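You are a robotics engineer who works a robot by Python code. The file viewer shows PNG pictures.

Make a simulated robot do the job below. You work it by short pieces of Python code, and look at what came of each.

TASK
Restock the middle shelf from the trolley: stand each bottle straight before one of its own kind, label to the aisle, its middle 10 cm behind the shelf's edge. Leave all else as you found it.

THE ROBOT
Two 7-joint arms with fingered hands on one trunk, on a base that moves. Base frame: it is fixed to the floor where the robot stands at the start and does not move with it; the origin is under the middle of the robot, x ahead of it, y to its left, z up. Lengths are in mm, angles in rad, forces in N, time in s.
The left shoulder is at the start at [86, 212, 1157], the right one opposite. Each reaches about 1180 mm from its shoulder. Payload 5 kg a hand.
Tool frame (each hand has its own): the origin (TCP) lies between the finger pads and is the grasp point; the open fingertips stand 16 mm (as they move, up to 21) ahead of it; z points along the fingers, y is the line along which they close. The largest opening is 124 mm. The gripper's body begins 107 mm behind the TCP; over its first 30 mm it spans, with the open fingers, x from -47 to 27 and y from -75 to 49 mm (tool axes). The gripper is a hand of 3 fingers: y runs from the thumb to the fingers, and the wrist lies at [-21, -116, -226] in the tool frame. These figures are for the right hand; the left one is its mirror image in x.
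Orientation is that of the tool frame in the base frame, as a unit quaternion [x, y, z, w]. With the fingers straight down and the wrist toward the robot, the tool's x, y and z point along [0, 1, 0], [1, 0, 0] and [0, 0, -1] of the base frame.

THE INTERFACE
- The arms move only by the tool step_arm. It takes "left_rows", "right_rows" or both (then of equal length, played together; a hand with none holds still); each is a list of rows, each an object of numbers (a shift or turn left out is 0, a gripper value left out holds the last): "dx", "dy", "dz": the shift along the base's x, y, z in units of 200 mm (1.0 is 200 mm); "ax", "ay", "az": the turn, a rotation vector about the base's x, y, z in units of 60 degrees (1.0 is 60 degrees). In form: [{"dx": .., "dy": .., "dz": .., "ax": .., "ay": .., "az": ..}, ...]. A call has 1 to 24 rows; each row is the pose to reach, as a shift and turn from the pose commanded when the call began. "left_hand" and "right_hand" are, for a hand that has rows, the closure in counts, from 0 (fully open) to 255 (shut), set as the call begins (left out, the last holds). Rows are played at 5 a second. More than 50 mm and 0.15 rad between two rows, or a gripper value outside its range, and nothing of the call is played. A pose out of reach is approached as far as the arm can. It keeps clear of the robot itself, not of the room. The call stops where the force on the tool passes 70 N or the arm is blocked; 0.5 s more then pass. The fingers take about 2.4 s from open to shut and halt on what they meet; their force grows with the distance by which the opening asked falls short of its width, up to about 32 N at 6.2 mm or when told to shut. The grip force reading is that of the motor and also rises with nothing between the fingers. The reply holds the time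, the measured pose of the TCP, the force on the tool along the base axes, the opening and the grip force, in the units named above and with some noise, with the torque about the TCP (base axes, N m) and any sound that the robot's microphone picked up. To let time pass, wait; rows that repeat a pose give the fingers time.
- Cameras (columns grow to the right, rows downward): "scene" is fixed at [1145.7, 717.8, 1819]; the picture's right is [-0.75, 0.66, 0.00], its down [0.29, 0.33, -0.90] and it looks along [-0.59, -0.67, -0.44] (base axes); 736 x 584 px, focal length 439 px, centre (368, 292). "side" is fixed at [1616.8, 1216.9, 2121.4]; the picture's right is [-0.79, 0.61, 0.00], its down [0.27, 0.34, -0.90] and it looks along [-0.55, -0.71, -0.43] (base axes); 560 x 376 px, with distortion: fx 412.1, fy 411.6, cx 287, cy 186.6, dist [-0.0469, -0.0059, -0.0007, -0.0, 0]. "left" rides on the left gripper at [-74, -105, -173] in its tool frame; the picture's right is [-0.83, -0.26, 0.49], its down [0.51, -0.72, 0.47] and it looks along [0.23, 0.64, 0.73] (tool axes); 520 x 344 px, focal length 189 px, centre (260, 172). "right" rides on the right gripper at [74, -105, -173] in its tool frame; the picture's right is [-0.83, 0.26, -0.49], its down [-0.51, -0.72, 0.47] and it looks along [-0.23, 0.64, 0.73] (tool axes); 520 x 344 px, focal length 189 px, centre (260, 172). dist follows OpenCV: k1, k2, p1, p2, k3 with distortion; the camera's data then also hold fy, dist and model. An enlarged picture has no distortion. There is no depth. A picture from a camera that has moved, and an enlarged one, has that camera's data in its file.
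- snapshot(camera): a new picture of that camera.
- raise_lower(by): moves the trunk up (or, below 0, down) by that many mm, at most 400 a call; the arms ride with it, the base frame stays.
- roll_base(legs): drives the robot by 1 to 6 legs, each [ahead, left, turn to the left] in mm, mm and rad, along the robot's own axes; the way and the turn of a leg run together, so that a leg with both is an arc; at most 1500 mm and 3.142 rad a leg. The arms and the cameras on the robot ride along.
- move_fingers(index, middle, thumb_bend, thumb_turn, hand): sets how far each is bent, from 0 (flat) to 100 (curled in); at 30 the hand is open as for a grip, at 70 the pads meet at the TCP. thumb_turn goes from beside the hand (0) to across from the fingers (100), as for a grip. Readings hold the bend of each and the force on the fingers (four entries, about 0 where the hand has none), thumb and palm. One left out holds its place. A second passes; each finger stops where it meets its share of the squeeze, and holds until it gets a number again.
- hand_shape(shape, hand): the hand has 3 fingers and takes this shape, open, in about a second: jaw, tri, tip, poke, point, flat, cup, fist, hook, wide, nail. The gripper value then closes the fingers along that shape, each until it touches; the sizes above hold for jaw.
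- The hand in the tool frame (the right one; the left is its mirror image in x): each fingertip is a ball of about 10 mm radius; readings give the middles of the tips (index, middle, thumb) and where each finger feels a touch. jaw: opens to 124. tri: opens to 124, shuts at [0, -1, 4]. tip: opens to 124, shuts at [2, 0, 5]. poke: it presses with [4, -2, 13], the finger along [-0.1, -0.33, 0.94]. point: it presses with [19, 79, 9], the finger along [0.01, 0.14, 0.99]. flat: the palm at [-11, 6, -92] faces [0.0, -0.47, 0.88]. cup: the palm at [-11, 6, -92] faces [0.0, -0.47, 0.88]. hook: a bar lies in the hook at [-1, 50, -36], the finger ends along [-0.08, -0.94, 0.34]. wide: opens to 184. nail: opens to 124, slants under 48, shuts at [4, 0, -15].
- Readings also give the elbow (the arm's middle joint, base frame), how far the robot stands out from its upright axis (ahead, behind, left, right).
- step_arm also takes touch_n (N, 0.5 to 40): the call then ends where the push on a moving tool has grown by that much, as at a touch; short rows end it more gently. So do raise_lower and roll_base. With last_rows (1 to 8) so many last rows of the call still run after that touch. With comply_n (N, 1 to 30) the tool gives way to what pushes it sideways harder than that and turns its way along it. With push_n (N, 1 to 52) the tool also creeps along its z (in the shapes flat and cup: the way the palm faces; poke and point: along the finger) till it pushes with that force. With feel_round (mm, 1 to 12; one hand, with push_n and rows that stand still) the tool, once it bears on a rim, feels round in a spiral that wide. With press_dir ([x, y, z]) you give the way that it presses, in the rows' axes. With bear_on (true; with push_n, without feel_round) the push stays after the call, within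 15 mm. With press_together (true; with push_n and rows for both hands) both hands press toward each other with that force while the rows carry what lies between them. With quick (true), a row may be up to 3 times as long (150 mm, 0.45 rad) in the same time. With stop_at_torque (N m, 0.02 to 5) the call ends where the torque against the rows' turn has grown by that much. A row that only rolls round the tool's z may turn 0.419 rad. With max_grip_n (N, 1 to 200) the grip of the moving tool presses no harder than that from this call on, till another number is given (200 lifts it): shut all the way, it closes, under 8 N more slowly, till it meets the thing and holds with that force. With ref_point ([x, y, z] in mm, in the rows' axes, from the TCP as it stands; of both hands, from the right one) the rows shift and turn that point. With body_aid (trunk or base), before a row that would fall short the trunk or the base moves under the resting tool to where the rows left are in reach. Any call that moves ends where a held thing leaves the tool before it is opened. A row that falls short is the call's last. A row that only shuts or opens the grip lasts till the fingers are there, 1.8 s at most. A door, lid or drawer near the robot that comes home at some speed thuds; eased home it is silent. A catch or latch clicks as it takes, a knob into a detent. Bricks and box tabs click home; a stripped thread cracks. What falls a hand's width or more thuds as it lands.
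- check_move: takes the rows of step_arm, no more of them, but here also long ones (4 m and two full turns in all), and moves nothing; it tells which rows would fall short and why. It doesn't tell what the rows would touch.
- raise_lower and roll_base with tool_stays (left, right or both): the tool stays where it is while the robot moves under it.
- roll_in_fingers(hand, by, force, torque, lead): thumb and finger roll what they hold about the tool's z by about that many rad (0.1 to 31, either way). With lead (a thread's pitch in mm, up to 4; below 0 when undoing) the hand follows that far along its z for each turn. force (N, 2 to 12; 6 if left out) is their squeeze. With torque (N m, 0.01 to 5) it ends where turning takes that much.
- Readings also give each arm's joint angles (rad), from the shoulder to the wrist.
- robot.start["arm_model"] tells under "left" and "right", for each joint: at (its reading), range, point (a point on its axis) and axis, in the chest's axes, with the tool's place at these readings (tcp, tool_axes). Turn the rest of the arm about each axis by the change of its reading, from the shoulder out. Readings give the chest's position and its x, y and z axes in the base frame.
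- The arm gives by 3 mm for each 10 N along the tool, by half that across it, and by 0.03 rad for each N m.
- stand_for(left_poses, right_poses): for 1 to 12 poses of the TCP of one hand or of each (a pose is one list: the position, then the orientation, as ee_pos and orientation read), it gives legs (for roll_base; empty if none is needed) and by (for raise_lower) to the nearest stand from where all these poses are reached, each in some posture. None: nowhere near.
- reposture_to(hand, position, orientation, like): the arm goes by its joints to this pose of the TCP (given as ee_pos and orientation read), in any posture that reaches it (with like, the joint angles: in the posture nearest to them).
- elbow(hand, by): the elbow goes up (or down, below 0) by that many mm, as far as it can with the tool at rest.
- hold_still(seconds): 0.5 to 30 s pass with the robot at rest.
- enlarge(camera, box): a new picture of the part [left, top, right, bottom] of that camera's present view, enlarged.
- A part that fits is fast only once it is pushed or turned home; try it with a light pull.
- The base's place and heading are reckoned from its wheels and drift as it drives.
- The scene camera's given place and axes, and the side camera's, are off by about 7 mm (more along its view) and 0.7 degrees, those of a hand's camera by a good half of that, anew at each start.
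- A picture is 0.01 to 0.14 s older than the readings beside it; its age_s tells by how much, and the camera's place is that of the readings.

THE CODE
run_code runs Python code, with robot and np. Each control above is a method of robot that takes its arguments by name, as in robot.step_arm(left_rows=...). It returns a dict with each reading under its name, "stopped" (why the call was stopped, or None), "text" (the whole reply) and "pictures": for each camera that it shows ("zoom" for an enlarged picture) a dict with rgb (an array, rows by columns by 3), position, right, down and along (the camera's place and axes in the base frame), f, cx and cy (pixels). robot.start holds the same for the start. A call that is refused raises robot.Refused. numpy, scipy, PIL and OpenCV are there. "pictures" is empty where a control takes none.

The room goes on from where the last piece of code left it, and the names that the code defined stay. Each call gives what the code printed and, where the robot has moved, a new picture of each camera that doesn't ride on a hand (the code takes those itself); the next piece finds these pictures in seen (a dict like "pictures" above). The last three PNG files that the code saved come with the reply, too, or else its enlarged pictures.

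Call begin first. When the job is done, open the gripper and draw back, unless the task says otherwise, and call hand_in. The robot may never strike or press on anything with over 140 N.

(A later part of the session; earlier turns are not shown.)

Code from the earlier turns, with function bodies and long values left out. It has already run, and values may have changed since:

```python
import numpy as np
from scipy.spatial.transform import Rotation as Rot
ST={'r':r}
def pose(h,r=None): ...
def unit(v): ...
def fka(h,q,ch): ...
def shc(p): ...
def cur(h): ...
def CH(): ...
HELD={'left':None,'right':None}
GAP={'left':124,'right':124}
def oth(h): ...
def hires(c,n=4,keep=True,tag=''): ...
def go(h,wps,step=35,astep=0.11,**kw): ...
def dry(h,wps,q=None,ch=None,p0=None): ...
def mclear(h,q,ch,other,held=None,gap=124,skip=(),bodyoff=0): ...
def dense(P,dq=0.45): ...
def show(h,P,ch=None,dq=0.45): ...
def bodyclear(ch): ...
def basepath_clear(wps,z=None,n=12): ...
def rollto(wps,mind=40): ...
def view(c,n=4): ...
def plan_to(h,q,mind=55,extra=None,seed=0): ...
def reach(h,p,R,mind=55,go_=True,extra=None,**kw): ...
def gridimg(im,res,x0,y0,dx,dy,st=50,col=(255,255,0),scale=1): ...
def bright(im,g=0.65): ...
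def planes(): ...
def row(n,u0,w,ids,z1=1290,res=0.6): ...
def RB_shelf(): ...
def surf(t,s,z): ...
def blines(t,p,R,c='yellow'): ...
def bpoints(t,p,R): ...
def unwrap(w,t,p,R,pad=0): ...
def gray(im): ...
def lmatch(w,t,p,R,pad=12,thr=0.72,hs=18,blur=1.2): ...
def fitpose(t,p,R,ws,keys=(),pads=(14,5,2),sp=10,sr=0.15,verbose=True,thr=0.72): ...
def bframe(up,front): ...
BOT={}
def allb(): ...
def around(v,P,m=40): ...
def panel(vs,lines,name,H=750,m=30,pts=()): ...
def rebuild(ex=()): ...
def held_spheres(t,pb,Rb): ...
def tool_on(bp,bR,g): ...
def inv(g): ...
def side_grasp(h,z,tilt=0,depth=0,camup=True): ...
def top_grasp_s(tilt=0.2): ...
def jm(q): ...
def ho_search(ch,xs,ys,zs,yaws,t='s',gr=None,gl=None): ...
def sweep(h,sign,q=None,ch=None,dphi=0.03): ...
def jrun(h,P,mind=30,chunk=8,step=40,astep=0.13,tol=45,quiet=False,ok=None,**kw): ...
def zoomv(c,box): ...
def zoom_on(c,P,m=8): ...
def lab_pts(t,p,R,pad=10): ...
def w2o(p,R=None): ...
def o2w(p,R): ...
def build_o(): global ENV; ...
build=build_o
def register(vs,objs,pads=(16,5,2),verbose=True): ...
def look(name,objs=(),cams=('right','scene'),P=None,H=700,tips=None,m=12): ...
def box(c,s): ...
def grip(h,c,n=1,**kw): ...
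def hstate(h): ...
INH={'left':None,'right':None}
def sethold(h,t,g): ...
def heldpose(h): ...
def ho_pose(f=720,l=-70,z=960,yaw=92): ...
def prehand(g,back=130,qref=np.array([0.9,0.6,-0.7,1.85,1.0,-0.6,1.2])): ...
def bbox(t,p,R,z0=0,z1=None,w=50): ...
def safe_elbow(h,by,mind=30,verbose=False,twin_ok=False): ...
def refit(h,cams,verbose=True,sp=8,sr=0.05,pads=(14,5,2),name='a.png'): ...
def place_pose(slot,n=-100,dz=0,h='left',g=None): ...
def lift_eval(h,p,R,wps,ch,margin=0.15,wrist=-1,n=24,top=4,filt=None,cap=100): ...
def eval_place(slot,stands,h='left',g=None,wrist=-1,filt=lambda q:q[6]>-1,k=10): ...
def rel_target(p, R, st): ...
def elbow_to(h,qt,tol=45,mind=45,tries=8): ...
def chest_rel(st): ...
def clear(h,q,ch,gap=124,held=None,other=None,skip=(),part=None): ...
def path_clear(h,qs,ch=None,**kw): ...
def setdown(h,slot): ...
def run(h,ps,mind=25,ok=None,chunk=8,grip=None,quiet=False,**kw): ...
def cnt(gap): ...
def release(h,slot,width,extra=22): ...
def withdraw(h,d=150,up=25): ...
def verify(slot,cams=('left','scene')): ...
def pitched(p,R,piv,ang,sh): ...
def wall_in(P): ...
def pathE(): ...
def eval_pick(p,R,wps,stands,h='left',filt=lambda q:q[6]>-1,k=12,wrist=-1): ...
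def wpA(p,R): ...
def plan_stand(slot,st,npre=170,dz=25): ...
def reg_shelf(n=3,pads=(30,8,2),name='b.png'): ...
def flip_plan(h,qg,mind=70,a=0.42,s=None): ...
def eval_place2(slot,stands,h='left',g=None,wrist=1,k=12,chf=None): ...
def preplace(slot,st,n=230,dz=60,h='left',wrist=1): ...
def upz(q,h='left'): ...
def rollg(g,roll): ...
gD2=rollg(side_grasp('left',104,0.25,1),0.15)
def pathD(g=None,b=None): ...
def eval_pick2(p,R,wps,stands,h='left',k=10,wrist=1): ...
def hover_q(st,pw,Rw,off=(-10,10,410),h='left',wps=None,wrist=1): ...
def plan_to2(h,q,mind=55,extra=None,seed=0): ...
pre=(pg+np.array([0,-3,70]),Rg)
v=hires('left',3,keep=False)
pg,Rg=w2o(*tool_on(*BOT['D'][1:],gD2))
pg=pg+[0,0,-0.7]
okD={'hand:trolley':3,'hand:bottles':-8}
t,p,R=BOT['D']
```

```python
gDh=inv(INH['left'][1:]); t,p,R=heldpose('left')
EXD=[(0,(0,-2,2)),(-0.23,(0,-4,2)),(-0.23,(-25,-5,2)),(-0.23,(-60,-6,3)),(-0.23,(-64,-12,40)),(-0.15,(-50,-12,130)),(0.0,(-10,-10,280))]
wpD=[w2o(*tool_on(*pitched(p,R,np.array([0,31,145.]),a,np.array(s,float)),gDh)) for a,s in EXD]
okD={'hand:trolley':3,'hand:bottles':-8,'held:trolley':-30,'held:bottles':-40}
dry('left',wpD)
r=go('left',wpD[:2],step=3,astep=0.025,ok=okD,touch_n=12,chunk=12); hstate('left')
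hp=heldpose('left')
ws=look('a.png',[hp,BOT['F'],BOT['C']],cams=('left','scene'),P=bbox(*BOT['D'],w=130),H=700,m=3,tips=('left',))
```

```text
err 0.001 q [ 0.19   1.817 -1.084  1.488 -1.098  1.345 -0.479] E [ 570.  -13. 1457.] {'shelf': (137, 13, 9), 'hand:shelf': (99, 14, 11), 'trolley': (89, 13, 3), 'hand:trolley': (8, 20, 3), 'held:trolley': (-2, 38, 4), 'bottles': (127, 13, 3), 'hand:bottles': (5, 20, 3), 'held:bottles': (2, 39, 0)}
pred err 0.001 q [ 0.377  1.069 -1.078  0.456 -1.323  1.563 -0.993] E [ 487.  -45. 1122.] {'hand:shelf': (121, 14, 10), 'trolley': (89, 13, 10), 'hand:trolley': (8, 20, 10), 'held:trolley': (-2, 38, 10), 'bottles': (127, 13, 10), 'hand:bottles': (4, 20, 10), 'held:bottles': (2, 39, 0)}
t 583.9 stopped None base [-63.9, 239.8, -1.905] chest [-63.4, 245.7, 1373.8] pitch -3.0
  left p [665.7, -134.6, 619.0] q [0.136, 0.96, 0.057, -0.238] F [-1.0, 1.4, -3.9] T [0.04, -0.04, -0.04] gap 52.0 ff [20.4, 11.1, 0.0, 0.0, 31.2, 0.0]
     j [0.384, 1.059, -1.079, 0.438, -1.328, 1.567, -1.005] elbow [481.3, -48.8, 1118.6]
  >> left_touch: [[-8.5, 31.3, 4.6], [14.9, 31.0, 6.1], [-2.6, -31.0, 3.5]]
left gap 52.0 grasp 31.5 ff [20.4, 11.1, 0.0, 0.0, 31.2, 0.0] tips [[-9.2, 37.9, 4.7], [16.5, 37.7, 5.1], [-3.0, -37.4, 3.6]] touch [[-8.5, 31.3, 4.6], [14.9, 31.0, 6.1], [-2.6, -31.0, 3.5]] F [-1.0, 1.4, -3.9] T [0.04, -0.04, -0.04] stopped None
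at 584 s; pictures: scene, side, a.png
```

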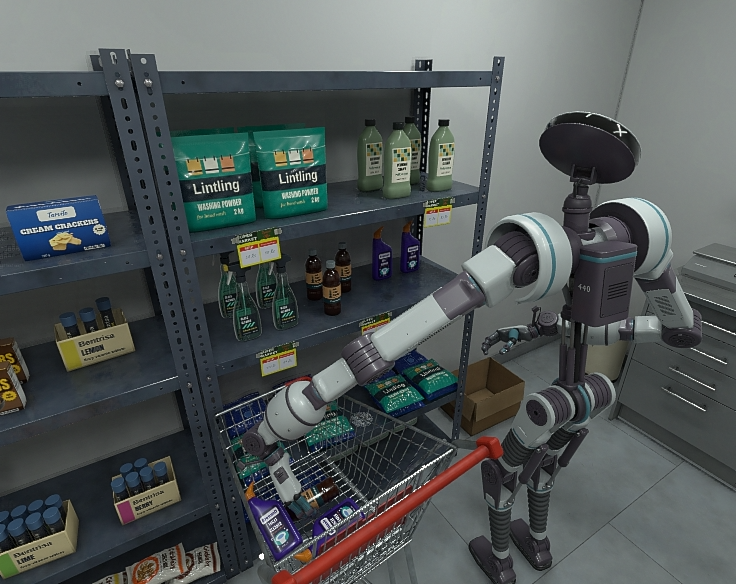

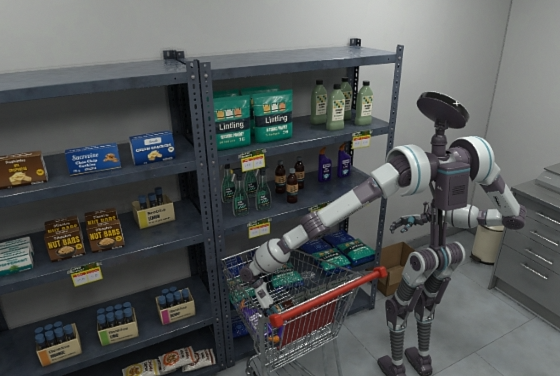

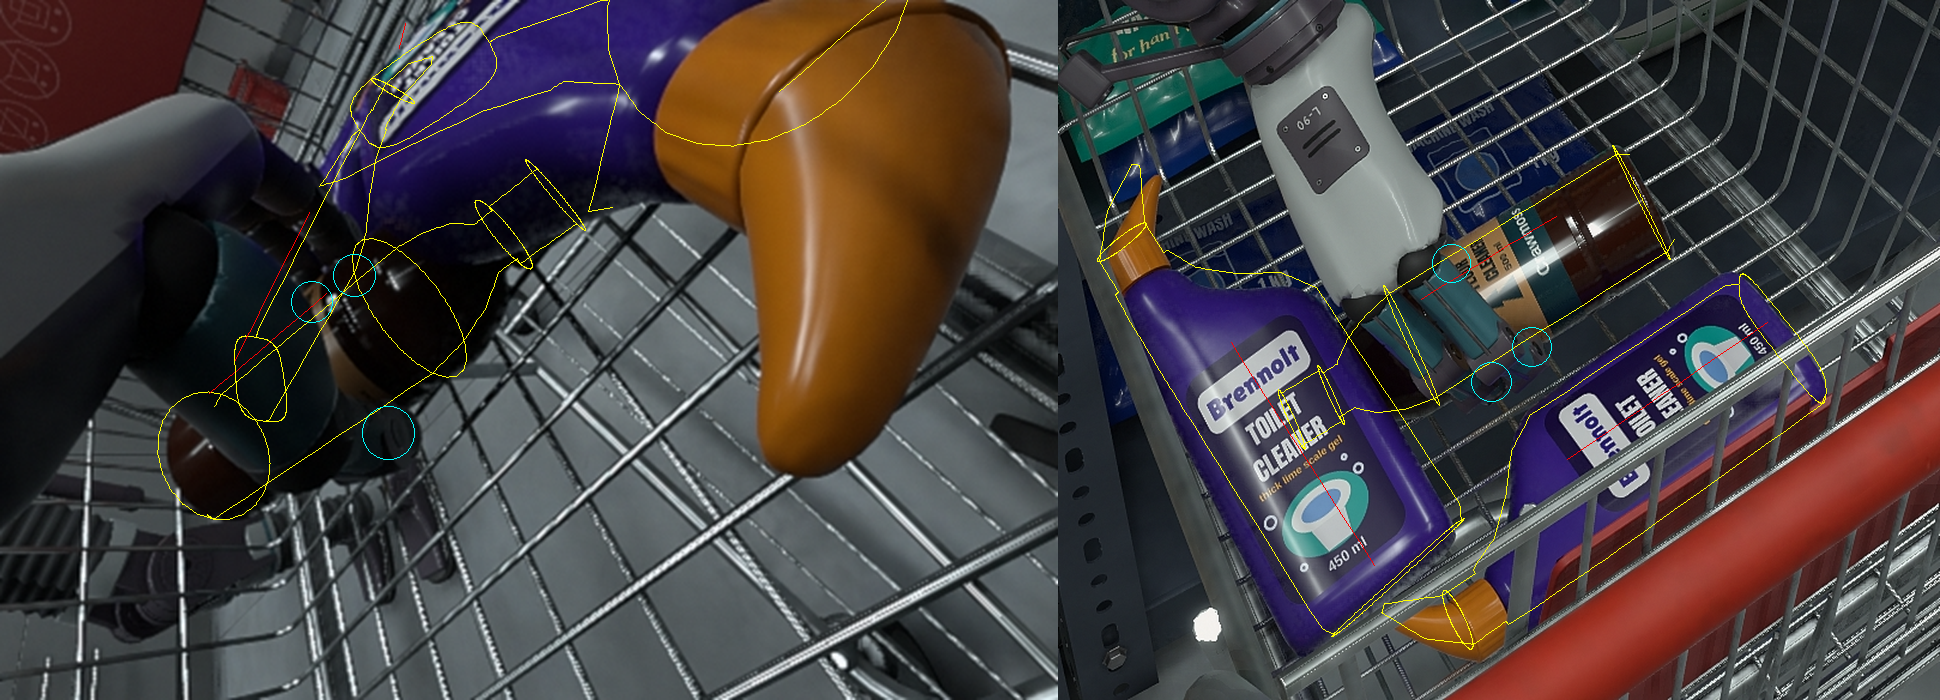

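```python
r=go('left',wpD[2:4],step=2.5,astep=0.025,ok=okD,touch_n=8,chunk=24); hstate('left'); print([l for l in r['text'].split('\n') if 'ound' in l or 'hear' in l])
hp=heldpose('left')
ws=look('a.png',[hp,BOT['F'],BOT['C']],cams=('left','scene'),P=bbox(*BOT['D'],w=150),H=700,m=3,tips=('left',))
```

```text
pred err 0.001 q [ 0.294  1.183 -1.062  0.808 -1.273  1.484 -0.771] E [ 521.  -29. 1165.] {'hand:shelf': (121, 14, 0), 'trolley': (92, 13, 0), 'hand:trolley': (11, 20, 0), 'held:trolley': (-3, 38, 0), 'bottles': (128, 13, 0), 'hand:bottles': (6, 20, 0), 'held:bottles': (13, 38, 0)}
t 589.8 stopped None base [-63.9, 239.8, -1.907] chest [-63.0, 245.5, 1373.8] pitch -3.0
  left p [609.9, -133.5, 622.9] q [0.136, 0.961, 0.058, -0.234] F [0.4, -0.1, -5.0] T [-0.02, -0.06, 0.0] gap 51.7 ff [19.2, 10.8, 0.0, 0.1, 30.5, 0.0]
     j [0.295, 1.185, -1.061, 0.805, -1.274, 1.484, -0.773] elbow [519.3, -30.4, 1166.4]
  >> left_touch: [[-8.2, 32.2, 4.1], [15.6, 30.8, 5.7], [-0.4, -31.0, 2.3]]
left gap 51.7 grasp 31.8 ff [19.2, 10.8, 0.0, 0.1, 30.5, 0.0] tips [[-9.2, 37.9, 4.7], [16.5, 37.7, 5.1], [0.0, -39.2, 4.3]] touch [[-8.2, 32.2, 4.1], [15.6, 30.8, 5.7], [-0.4, -31.0, 2.3]] F [0.4, -0.1, -5.0] T [-0.02, -0.06, 0.0] stopped None
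[]
at 590 s; pictures: scene, side, a.png
```

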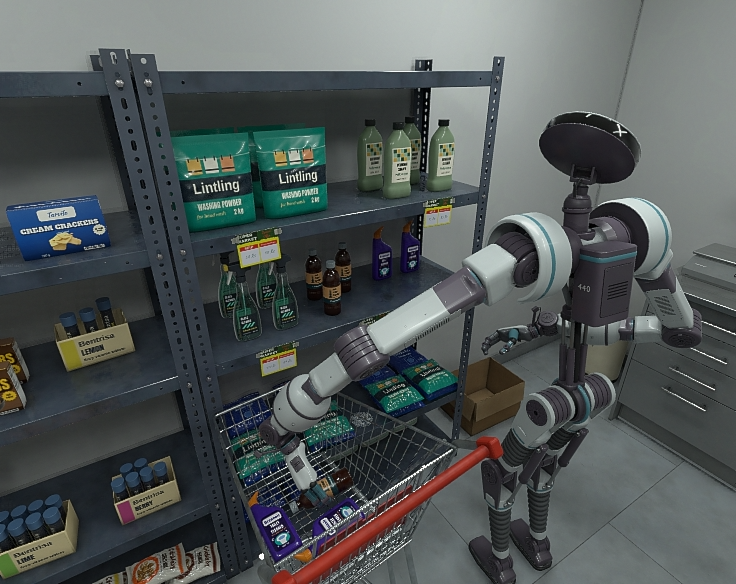

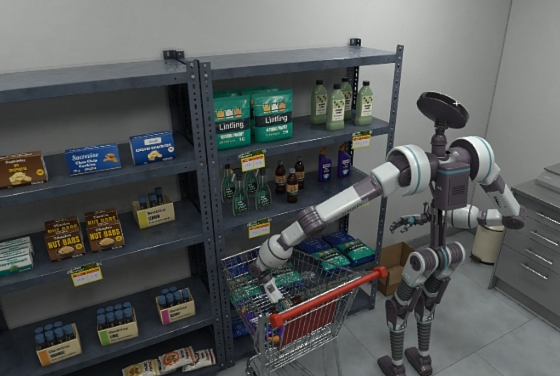

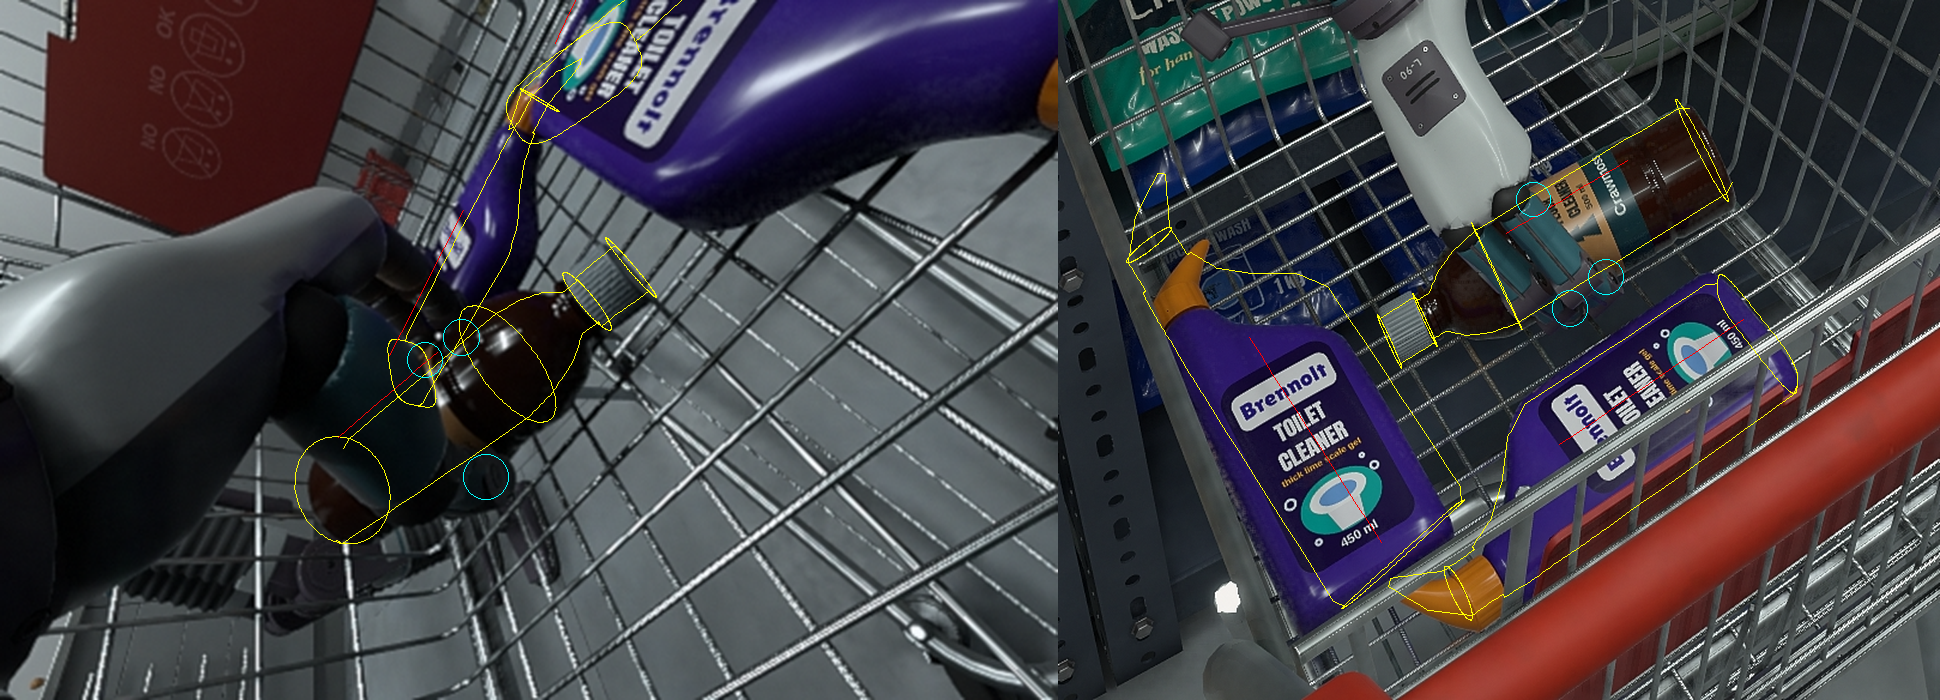

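```python
r=go('left',wpD[4:5],step=6,astep=0.03,ok=okD,touch_n=5,quiet=True); assert not r['stopped']
r=go('left',wpD[5:],step=22,astep=0.06,ok={'held:trolley':0,'held:bottles':0},chunk=6); hstate('left')
BOT.pop('D')
nz=unit([0,0.096,0.995]); up=unit([-0.08,-1,0]); up=unit(up-nz*(up@nz)); RF=np.stack([np.cross(-nz,up),-nz,up],1)
pF=np.array([790,-27,597.])
ws=[zoom_on(c,bbox('p',pF,RF,w=70),3) for c in ('left','scene')]
pf,Rf=fitpose('p',pF,RF,ws,sp=20,sr=0.15,pads=(40,14,5,2))
ws=look('a.png',[('p',pf,Rf),BOT['C']],cams=('left','scene'),P=bbox('p',pf,Rf,w=110),H=700,m=3)
```

```text
pred err 0.000 q [ 0.196  1.818 -1.089  1.49  -1.1    1.345 -0.477] E [ 571.  -12. 1457.] {'shelf': (136, 13, 1), 'hand:shelf': (99, 14, 4), 'trolley': (129, 12, 0), 'hand:trolley': (74, 22, 0), 'held:trolley': (20, 35, 0), 'hand:bottles': (55, 27, 0), 'held:bottles': (25, 39, 1)}
t 595.0 stopped None base [-64.0, 239.9, -1.907] chest [-63.4, 245.7, 1373.8] pitch -3.0
  left p [650.2, -139.1, 889.4] q [0.123, 0.984, 0.04, -0.125] F [-0.6, -0.9, -4.9] T [-0.04, -0.07, 0.0] gap 51.6 ff [18.5, 10.6, 0.0, 0.0, 30.2, 0.0]
     j [0.178, 1.819, -1.079, 1.485, -1.089, 1.339, -0.485] elbow [568.0, -10.6, 1460.2]
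  >> left_touch: [[-7.6, 31.7, 3.2], [14.7, 30.9, 6.1], [-0.1, -31.8, 3.2]]
left gap 51.6 grasp 31.6 ff [18.5, 10.6, 0.0, 0.0, 30.2, 0.0] tips [[-8.2, 37.5, 5.0], [15.1, 38.0, 4.9], [-0.2, -38.8, 4.6]] touch [[-7.6, 31.7, 3.2], [14.7, 30.9, 6.1], [-0.1, -31.8, 3.2]] F [-0.6, -0.9, -4.9] T [-0.04, -0.07, 0.0] stopped None
p base [793.9 -19.4 595.4] up [-0.11  -0.989  0.094] front [0.006 0.094 0.996] n [(215, 0.76), (279, 0.15)] keys []
at 595 s; pictures: scene, side, a.png
```

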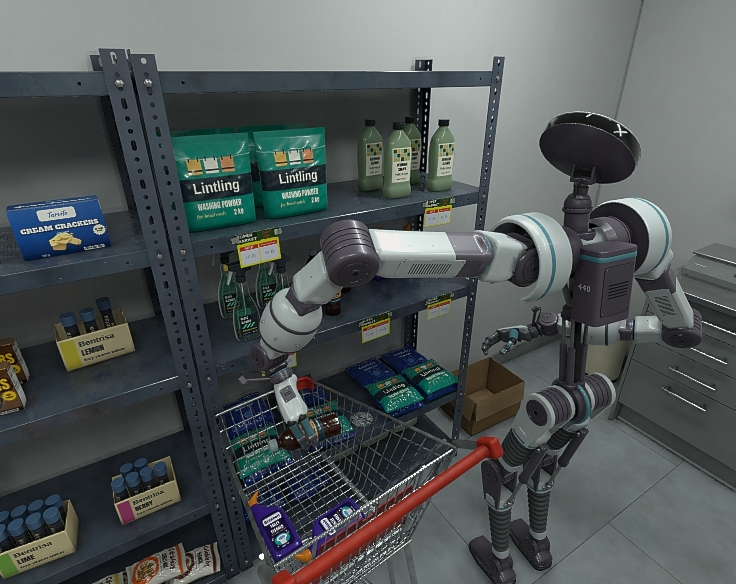

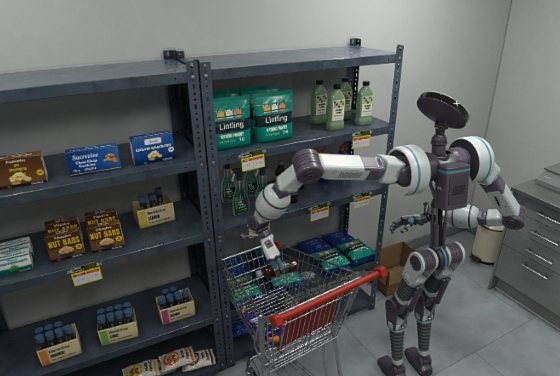

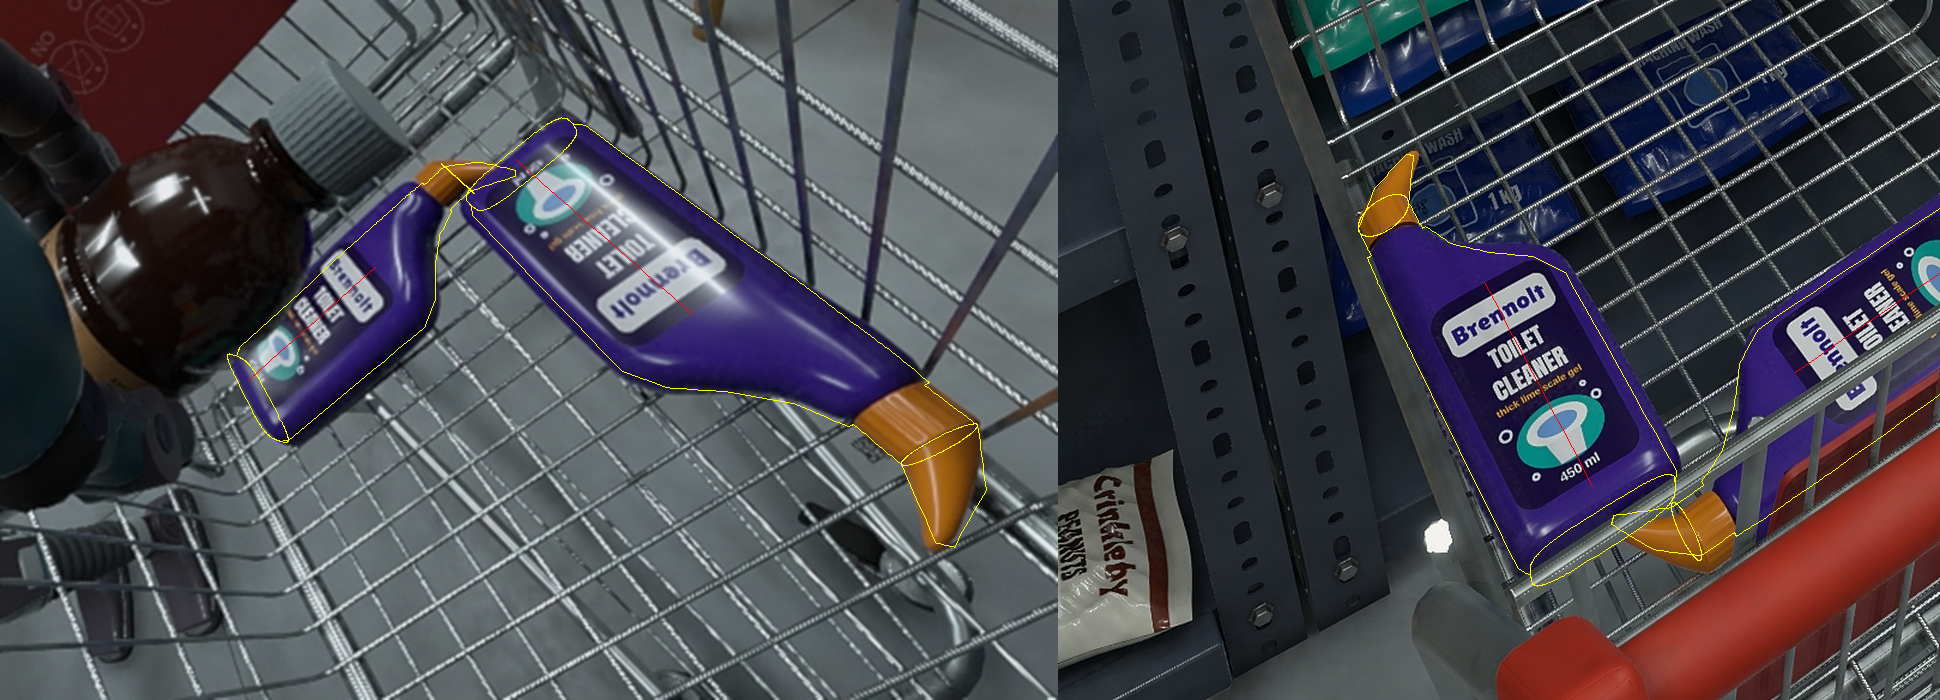

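```python
BOT['F']=('p',pf,Rf)
ws=[zoom_on(c,lab_pts(*BOT['C'],pad=20),3) for c in ('left','scene')]
pc,Rc=fitpose(*BOT['C'],ws,sp=10,sr=0.08); BOT['C']=('p',pc,Rc); rebuild()
p,R=pose('left'); Rn=Rot.from_rotvec([0,-0.12,0]).as_matrix()@R
r=go('left',[(p+[0,0,140],Rn)],step=25,chunk=4); hstate('left')
eval_place2('b2',[(x,y,th) for x in (-780,-700,-620,-540) for y in (240,320,400) for th in (-0.7,-1.0,-1.3)])
```

```text
p base [553.1  -3.9 595. ] up [ 0.999 -0.036  0.002] front [0.002 0.092 0.996] n [(240, 0.22), (196, 0.49)] keys []
pred err 0.000 q [ 0.211  2.083 -1.066  1.679 -1.062  1.384 -0.404] E [ 536.    7. 1578.] {'shelf': (141, 13, 5), 'hand:shelf': (110, 14, 5), 'held:trolley': (85, 35, 0)}
t 597.1 stopped None base [-64.0, 239.9, -1.907] chest [-64.9, 243.9, 1372.6] pitch -3.0
  left p [650.9, -140.9, 1029.3] q [0.122, 0.989, 0.048, -0.066] F [0.4, 0.2, -4.8] T [-0.06, -0.1, -0.02] gap 51.5 ff [18.6, 10.6, 0.0, 0.0, 30.0, 0.1]
     j [0.23, 2.077, -1.075, 1.676, -1.072, 1.393, -0.403] elbow [536.3, 7.3, 1575.1]
  >> left_touch: [[-8.7, 31.7, 2.8], [15.2, 30.8, 6.2], [0.6, -32.3, 2.9]]
left gap 51.5 grasp 31.5 ff [18.6, 10.6, 0.0, 0.0, 30.0, 0.1] tips [[-8.2, 37.5, 5.0], [15.1, 38.0, 4.9], [-0.2, -38.8, 4.6]] touch [[-8.7, 31.7, 2.8], [15.2, 30.8, 6.2], [0.6, -32.3, 2.9]] F [0.4, 0.2, -4.8] T [-0.06, -0.1, -0.02] stopped None
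b2 (-780, 240, -1.3) 172 128 0.28 [ 0.766  0.523  0.313  1.123 -2.582  0.522 -2.042] [ 0.291  0.725  0.606  1.447 -2.198  0.642 -2.107] [-265.   95. 1052.]
b2 (-780, 240, -1.0) 164 138 0.36 [ 1.055  0.397 -0.226  0.84  -2.498  0.348 -1.937] [ 0.678  0.779 -0.095  1.293 -2.177  0.461 -1.939] [-247.  125. 1119.]
b2 (-780, 320, -1.3) 162 135 0.26 [ 0.96   0.508  0.178  0.851 -2.597  0.396 -2.053] [ 0.451  0.738  0.429  1.333 -2.297  0.58  -2.027] [-258.  113. 1106.]
b2 (-700, 240, -0.7) 205 136 0.18 [ 1.086 -0.027 -0.162  0.819 -2.684  0.388 -2.064] [ 0.809  0.305 -0.087  1.353 -2.41   0.661 -2.099] [-257.  115. 1110.]
at 597 s; pictures: scene, side, 985_zoom.png, 987_zoom.png
```

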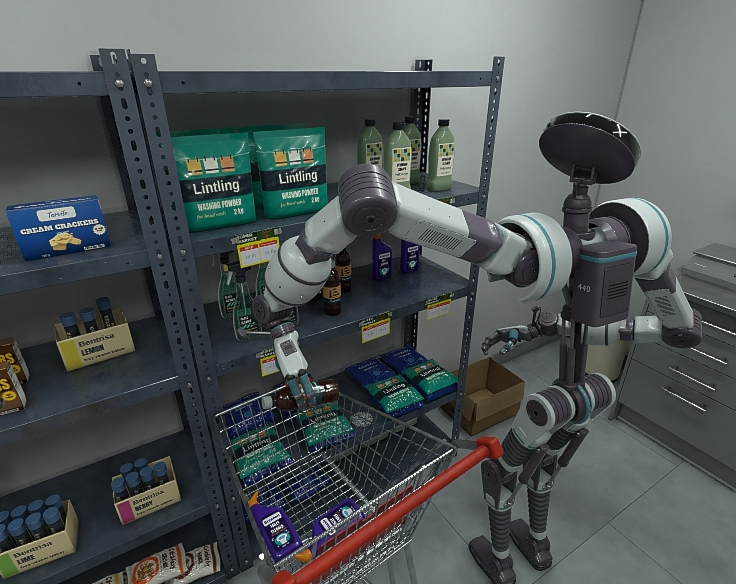

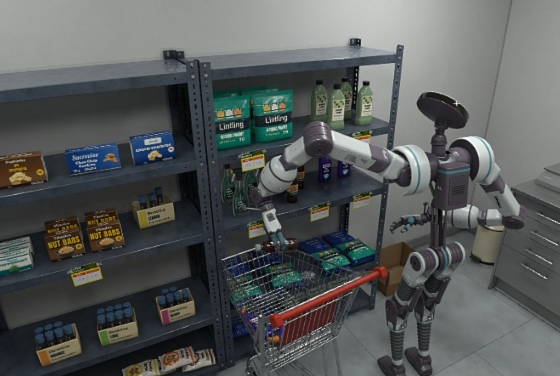

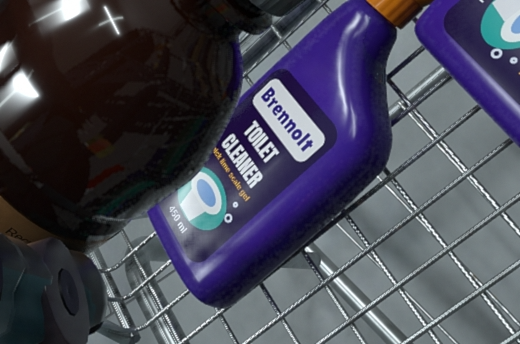

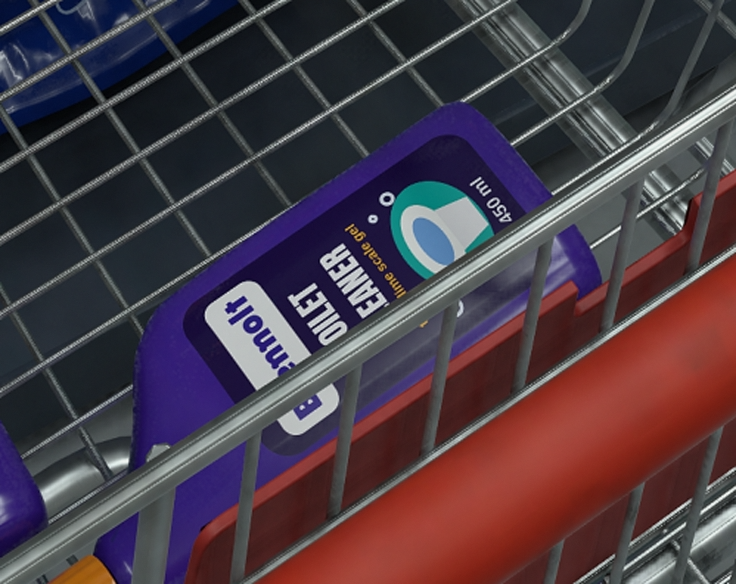

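```python
def eval_place2(slot,stands,h='left',g=None,wrist=1,k=12,chf=None):
    out=[]
    for st in stands:
        ch=(chf or chest_rel)(st); bc=bodyclear(ch); rc=min(v[0] for kk,v in clear('right',cur('right'),ch,GAP['right']).items())
        if bc<90 or rc<70: continue
        p,R=w2o(*place_pose(slot,h=h,g=g)); p2,_=w2o(*place_pose(slot,150,25,h=h,g=g))
        b=lift_eval(h,p,R,[(p2,R)],ch,n=48,top=5,wrist=wrist)
        if b[2] is not None: out.append((min(b[0],100)+200*min(b[1],0.6)+100*min(abs(b[2][5]),0.6),st,round(bc),rc,round(b[0]),round(b[1],2),b[2],b[3],fka(h,b[2],ch)['E'].round()))
    out.sort(key=lambda a:-a[0])
    for a in out[:k]: print(slot,*a[1:])
eval_place2('b2',[(x,y,th) for x in (-600,-540,-480,-420) for y in (250,330,410) for th in (-0.7,-1.0,-1.3)],wrist=-1)
```

```text
b2 (-480, 410, -1.3) 405 105 135 0.52 [ 0.786  0.12   0.119  1.345 -0.265 -0.631  1.698] [ 0.372  0.356  0.271  1.916  0.099 -0.844  1.624] [-133.  171. 1006.]
b2 (-540, 250, -1.0) 239 87 129 0.52 [ 0.702  0.115 -0.065  1.507 -0.002 -0.674  1.559] [ 0.362  0.452  0.126  1.935  0.372 -0.785  1.53 ] [-162.  145.  980.]
b2 (-480, 330, -1.0) 325 130 138 0.5 [ 0.8    0.1   -0.267  1.379 -0.22  -0.667  1.869] [ 0.461  0.467 -0.119  1.919  0.114 -0.809  1.819] [ -94.  187. 1007.]
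b2 (-540, 250, -0.7) 247 82 142 0.5 [ 0.922  0.1   -0.594  1.282 -0.048 -0.584  1.941] [ 0.71   0.569 -0.51   1.77   0.265 -0.653  1.912] [-106.  194. 1044.]
b2 (-420, 330, -0.7) 321 81 155 0.48 [ 1.1    0.083 -1.035  1.244 -0.26  -0.741  2.511] [ 0.939  0.592 -0.968  1.858 -0.086 -0.839  2.467] [  37.  230. 1101.]
b2 (-480, 410, -1.0) 400 172 147 0.49 [ 0.982  0.085 -0.418  1.087 -0.322 -0.584  2.103] [ 0.638  0.494 -0.328  1.754  0.006 -0.784  2.009] [ -72.  210. 1068.]
b2 (-600, 250, -1.0) 227 134 126 0.48 [ 0.771  0.077  0.079  1.382  0.135 -0.627  1.315] [ 0.452  0.378  0.24   1.799  0.514 -0.796  1.273] [-218.  116.  999.]
b2 (-420, 410, -1.3) 418 163 135 0.47 [ 0.743  0.065  0.07   1.431 -0.367 -0.686  1.775] [ 0.342  0.293  0.216  2.014 -0.011 -0.896  1.677] [-104.  177.  991.]
b2 (-420, 330, -1.0) 332 122 138 0.46 [ 0.752  0.062 -0.318  1.47  -0.314 -0.736  1.937] [ 0.419  0.419 -0.162  2.023  0.006 -0.88   1.871] [-61. 191. 991.]
b2 (-600, 330, -1.0) 300 88 136 0.51 [ 0.919  0.105 -0.083  1.127  0.015 -0.51   1.544] [ 0.57   0.452  0.018  1.665  0.376 -0.702  1.503] [-184.  157. 1048.]
b2 (-480, 330, -0.7) 333 107 152 0.46 [ 1.083  0.056 -0.888  1.131 -0.221 -0.614  2.356] [ 0.899  0.562 -0.832  1.746  0.015 -0.726  2.3  ] [ -31.  223. 1098.]
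b2 (-540, 330, -1.0) 313 137 135 0.46 [ 0.845  0.063 -0.118  1.267 -0.103 -0.583  1.646] [ 0.506  0.409 -0.     1.8    0.259 -0.764  1.593] [-155.  166. 1022.]
at 597 s; pictures: none, as the robot has not moved
```

```python
b=ST['r']['robot x, y, heading']
r=rollto([(-330,280,b[2]),(-430,560,b[2])]); build()
stP=(-490,350,-1.1); qpre=preplace('b2',stP,n=230,dz=80,wrist=-1)
def seg_eval(h,P,ch=None,dq=0.12):
    ch=ch or CH(); o=oth(h); Q=[P[0]]+list(dense(P,dq))
    c=min(mclear(h,q,ch,o,HELD[h],GAP[h]) for q in Q); u=min((fka(h,q,ch)['R']@INH[h][2])[2,2] for q in Q) if INH[h] else 1
    return c,u
q0=cur('left'); print(q0); res=[]
for q7a in (1.0,1.6,2.2):
  for q5f in (-0.8,-0.4,0.0):
    qs1=q0.copy(); qs1[6]=q7a
    A=qpre.copy(); A[4]=q5f; A[6]=qpre[4]+qpre[6]-q5f; A[5]=0.42; B=A.copy(); B[5]=-0.42
    if A[6]>2.6: continue
    print(q7a,q5f,[np.round(seg_eval('left',s),2) for s in ([q0,qs1],[qs1,A],[A,B],[B,qpre])])
```

```text
{'left': (82, 'held:trolley', 35, [-184.91, 258.13, -1.91]), 'right': (104, 'hand:shelf', 30, [-88.18, 243.55, -1.91]), 'body': (284, [-330.0, 280.0, -1.91])}
stand 23 [-425.1, 566.6, -1.922]
[ 0.811  0.223 -0.293  1.368 -0.234 -0.679  2.   ] -> [ 0.315  0.746  0.023  2.064  0.222 -0.854  1.992] e 0.000 {'hand:shelf': (79, 31, 0), 'held:shelf': (-9, 35, 0), 'hand:stock': (129, 22, 0), 'held:stock': (109, 35, 0), 'hand:placed': (51, 27, 0), 'held:placed': (61, 35, 0)} right 147
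[ 0.23   2.075 -1.075  1.674 -1.072  1.395 -0.405]
1.0 0.0 [array([76.16,  0.1 ]), array([84.57,  0.35]), array([-27.89,   0.54]), array([-30.48,   0.91])]
1.6 0.0 [array([76.19,  0.1 ]), array([78.37,  0.54]), array([-27.89,   0.54]), array([-30.48,   0.91])]
2.2 0.0 [array([60.41,  0.1 ]), array([60.41,  0.52]), array([-27.89,   0.54]), array([-30.48,   0.91])]
at 603 s; pictures: scene, side
```

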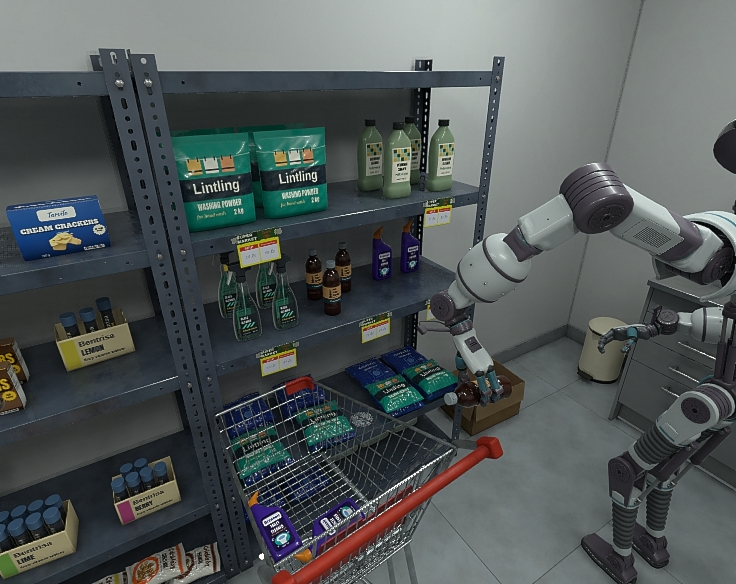

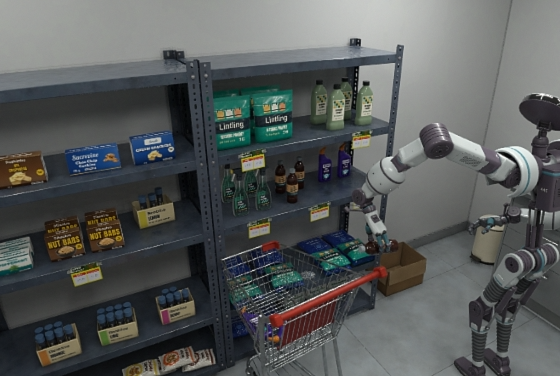

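```python
qs1=q0.copy(); qs1[6]=1.0
A=qpre.copy(); A[4]=0.1; A[6]=qpre[4]+qpre[6]-0.1; A[5]=0.55; B=A.copy(); B[5]=-0.45
show('left',[q0,qs1,A],dq=0.35)
r=jrun('left',[q0,qs1,A],mind=45,chunk=6); hstate('left')
b=ST['r']['robot x, y, heading']
print(basepath_clear([(b[0],b[1],-1.1)]))
```

```text
[ 0.23   2.075 -1.075  1.674 -1.072  1.395 -0.124] E [ 176.  328. 1576.] W [ 266.   47. 1245.] p [ 302.  182. 1033.] 87
[ 0.23   2.075 -1.075  1.674 -1.072  1.395  0.157] E [ 176.  328. 1576.] W [ 266.   47. 1245.] p [ 313.  187. 1038.] 84
[ 0.23   2.075 -1.075  1.674 -1.072  1.395  0.438] E [ 176.  328. 1576.] W [ 266.   47. 1245.] p [ 321.  194. 1046.] 76
[ 0.23   2.075 -1.075  1.674 -1.072  1.395  0.719] E [ 176.  328. 1576.] W [ 266.   47. 1245.] p [ 327.  203. 1054.] 80
[ 0.23   2.075 -1.075  1.674 -1.072  1.395  1.   ] E [ 176.  328. 1576.] W [ 266.   47. 1245.] p [ 328.  213. 1063.] 85
[ 0.251  1.743 -0.8    1.771 -0.779  1.184  1.278] E [ 210.  298. 1430.] W [  98.  -17. 1139.] p [ 18. 100. 928.] 191
[ 0.273  1.411 -0.526  1.869 -0.486  0.973  1.557] E [ 197.  280. 1282.] W [ -59.  -47. 1125.] p [-269.   28. 1004.] 155
[ 0.294  1.079 -0.251  1.966 -0.193  0.761  1.835] E [ 139.  275. 1144.] W [-160.  -51. 1171.] p [-408.  -14. 1209.] 141
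[0.315 0.746 0.023 2.064 0.1   0.55  2.114] E [  45.  284. 1031.] W [-191.  -35. 1228.] p [-369.  -37. 1409.] 120
  6/42 elbow 31->31 (None) dq 0.13
  12/42 elbow 70->70 (False) dq 0.26
  18/42 elbow 50->8 (True) dq 0.04
  24/42 elbow 5->5 (None) dq 0.10
  30/42 elbow 21->21 (None) dq 0.20
  36/42 elbow 72->14 (True) dq 0.06
  42/42 elbow 40->40 (None) dq 0.19
t 618.2 stopped None base [-425.2, 566.6, -1.922] chest [-421.0, 569.1, 1375.1] pitch -3.1
  left p [-369.0, -38.4, 1409.3] q [-0.461, 0.322, 0.781, -0.27] F [-0.3, -0.1, -4.1] T [0.05, -0.1, 0.02] gap 51.8 ff [17.6, 11.6, 0.1, 0.0, 32.3, 0.0]
     j [0.316, 0.833, -0.035, 2.061, 0.29, 0.567, 1.946] elbow [72.7, 276.7, 1058.5]
  >> left_touch: [[-7.2, 29.9, 2.0], [14.7, 30.0, 5.3], [2.0, -32.0, 3.4]]
left gap 51.8 grasp 32.3 ff [17.6, 11.6, 0.1, 0.0, 32.3, 0.0] tips [[-8.2, 36.4, 4.9], [16.3, 37.0, 3.6], [0.6, -40.2, 3.0]] touch [[-7.2, 29.9, 2.0], [14.7, 30.0, 5.3], [2.0, -32.0, 3.4]] F [-0.3, -0.1, -4.1] T [0.05, -0.1, 0.02] stopped None
{'left': (109, 'held:shelf', 35, [-425.2, 566.6, -1.85]), 'right': (122, 'furn', 7, [-425.2, 566.6, -1.62]), 'body': (482, [-425.2, 566.6, -1.1])}
at 618 s; pictures: scene, side
```

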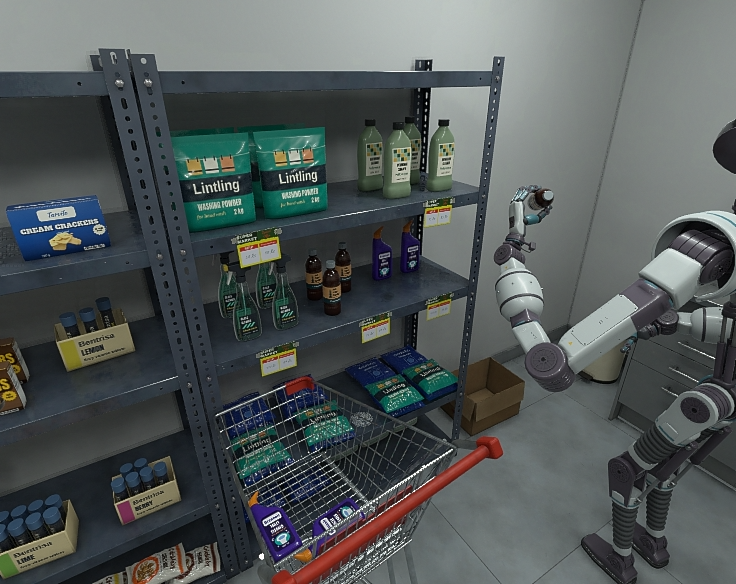

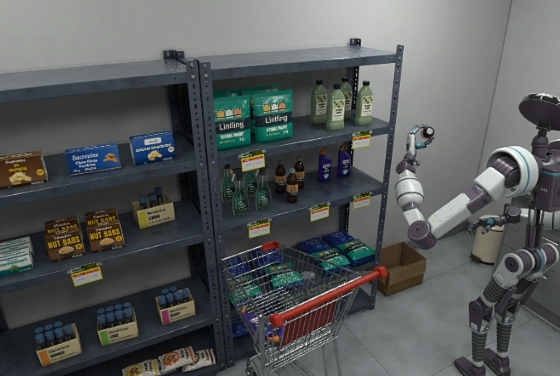

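```python
r=rollto([(b[0],b[1],-1.1)]); build()
q0=cur('left'); B=q0.copy(); B[5]=-0.55
print(seg_eval('left',[q0,B]),seg_eval('left',[B,qpre]))
r=jrun('left',[q0,B],mind=60,chunk=12)
r=jrun('left',[cur('left'),qpre],mind=50,chunk=6); hstate('left')
b=ST['r']['robot x, y, heading']
print(basepath_clear([(-490,350,b[2])]))
```

```text
{'left': (109, 'held:shelf', 35, [-425.2, 566.6, -1.85]), 'right': (122, 'furn', 7, [-425.2, 566.6, -1.62]), 'body': (482, [-425.2, 566.6, -1.1])}
stand 24 [-427.1, 560.6, -1.088]
(np.float64(238.59603913836207), np.float64(0.43999547841098857)) (np.float64(191.84034136507043), np.float64(0.9795973045144917))
  10/10 elbow 7->7 (None) dq 0.01
t 623.3 stopped None base [-427.1, 560.6, -1.088] chest [-429.5, 570.2, 1375.6] pitch 4.1
  left p [224.6, 80.3, 1236.6] q [0.63, 0.41, -0.487, 0.445] F [0.1, 0.1, -5.3] T [0.01, 0.03, -0.01] gap 51.7 ff [18.0, 12.4, 0.0, 0.1, 31.2, 0.0]
     j [0.314, 0.824, -0.033, 2.056, 0.298, -0.545, 1.936] elbow [116.7, 734.8, 1053.5]
  >> left_touch: [[-7.0, 31.2, 2.1], [15.5, 31.2, 4.3], [0.8, -32.0, 3.3]]
  3/3 elbow 11->11 (None) dq 0.03
t 624.3 stopped None base [-427.1, 560.6, -1.088] chest [-429.1, 570.0, 1375.4] pitch 4.2
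  left p [276.7, 101.5, 1199.6] q [0.572, 0.539, -0.447, 0.426] F [-1.0, -0.5, -4.5] T [0.04, 0.03, 0.01] gap 51.7 ff [19.0, 10.6, 0.1, 0.0, 29.9, 0.0]
     j [0.312, 0.77, 0.012, 2.068, 0.211, -0.845, 2.019] elbow [105.3, 725.6, 1037.2]
  >> left_touch: [[-6.3, 31.7, 1.4], [15.8, 31.6, 5.2], [1.2, -32.3, 2.9]]
left gap 51.7 grasp 31.9 ff [19.0, 10.6, 0.1, 0.0, 29.9, 0.0] tips [[-6.9, 35.6, 5.7], [16.0, 37.3, 5.2], [1.0, -39.1, 2.8]] touch [[-6.3, 31.7, 1.4], [15.8, 31.6, 5.2], [1.2, -32.3, 2.9]] F [-1.0, -0.5, -4.5] T [0.04, 0.03, 0.01] stopped None
{'left': (206, 'hand:trolley', 19, [-432.82, 541.45, -1.09]), 'right': (147, 'furn', 7, [-490.0, 350.0, -1.09]), 'body': (349, [-490.0, 350.0, -1.09])}
at 624 s; pictures: scene, side
```

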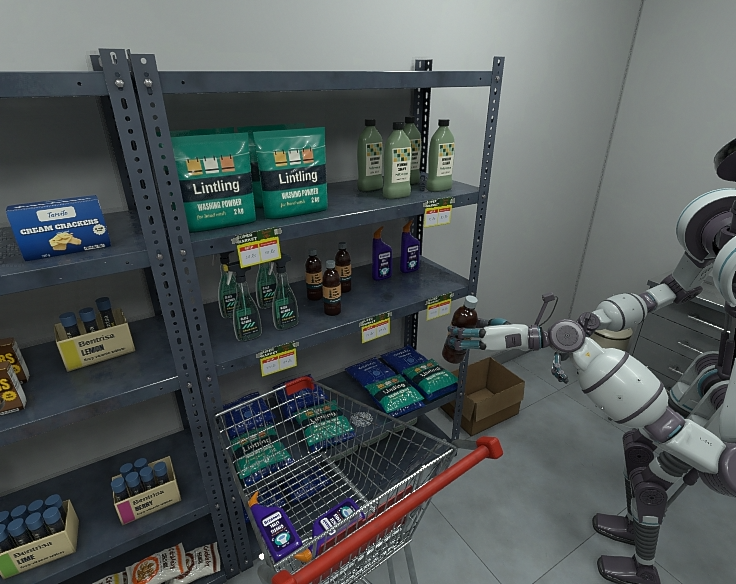

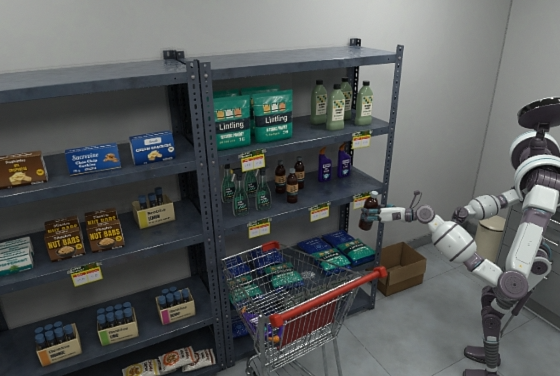

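```python
r=rollto([(-490,350,b[2])]); build()
reg_shelf()
pf,Rf=refit('left',('left','scene'),sp=6,sr=0.12)
hp=heldpose('left'); print(shc(hp[1]),RB_shelf().T@hp[2])
ws=look('a.png',[hp],cams=('left','scene'),P=bbox(*hp,w=70),H=700,m=3)
```

```text
{'left': (206, 'hand:trolley', 19, [-432.82, 541.45, -1.09]), 'right': (147, 'furn', 7, [-490.0, 350.0, -1.09]), 'body': (349, [-490.0, 350.0, -1.09])}
stand 25 [-486.8, 347.2, -1.092]
stand 25 [ 1.995 -5.584 29.502] dz 1.3 shift at objects [5.2 6.4 0. ] [(182, 0.32), (97, 0.81), (138, 0.32), (133, 0.35)]
b base [ 242.6  -90.3 1087. ] up [-0.178 -0.058  0.982] front [0.176 0.98  0.09 ] n [(4, 0.29), (10, 0.16)] keys []
change [ 1.   0.4 -9.5] [  3.4 -10.   -0.3]
[-427.937  251.95  1086.998] [[ 0.986  0.006  0.166]
 [-0.02   0.996  0.088]
 [-0.165 -0.09   0.982]]
at 627 s; pictures: scene, side, b.png, a.png
```

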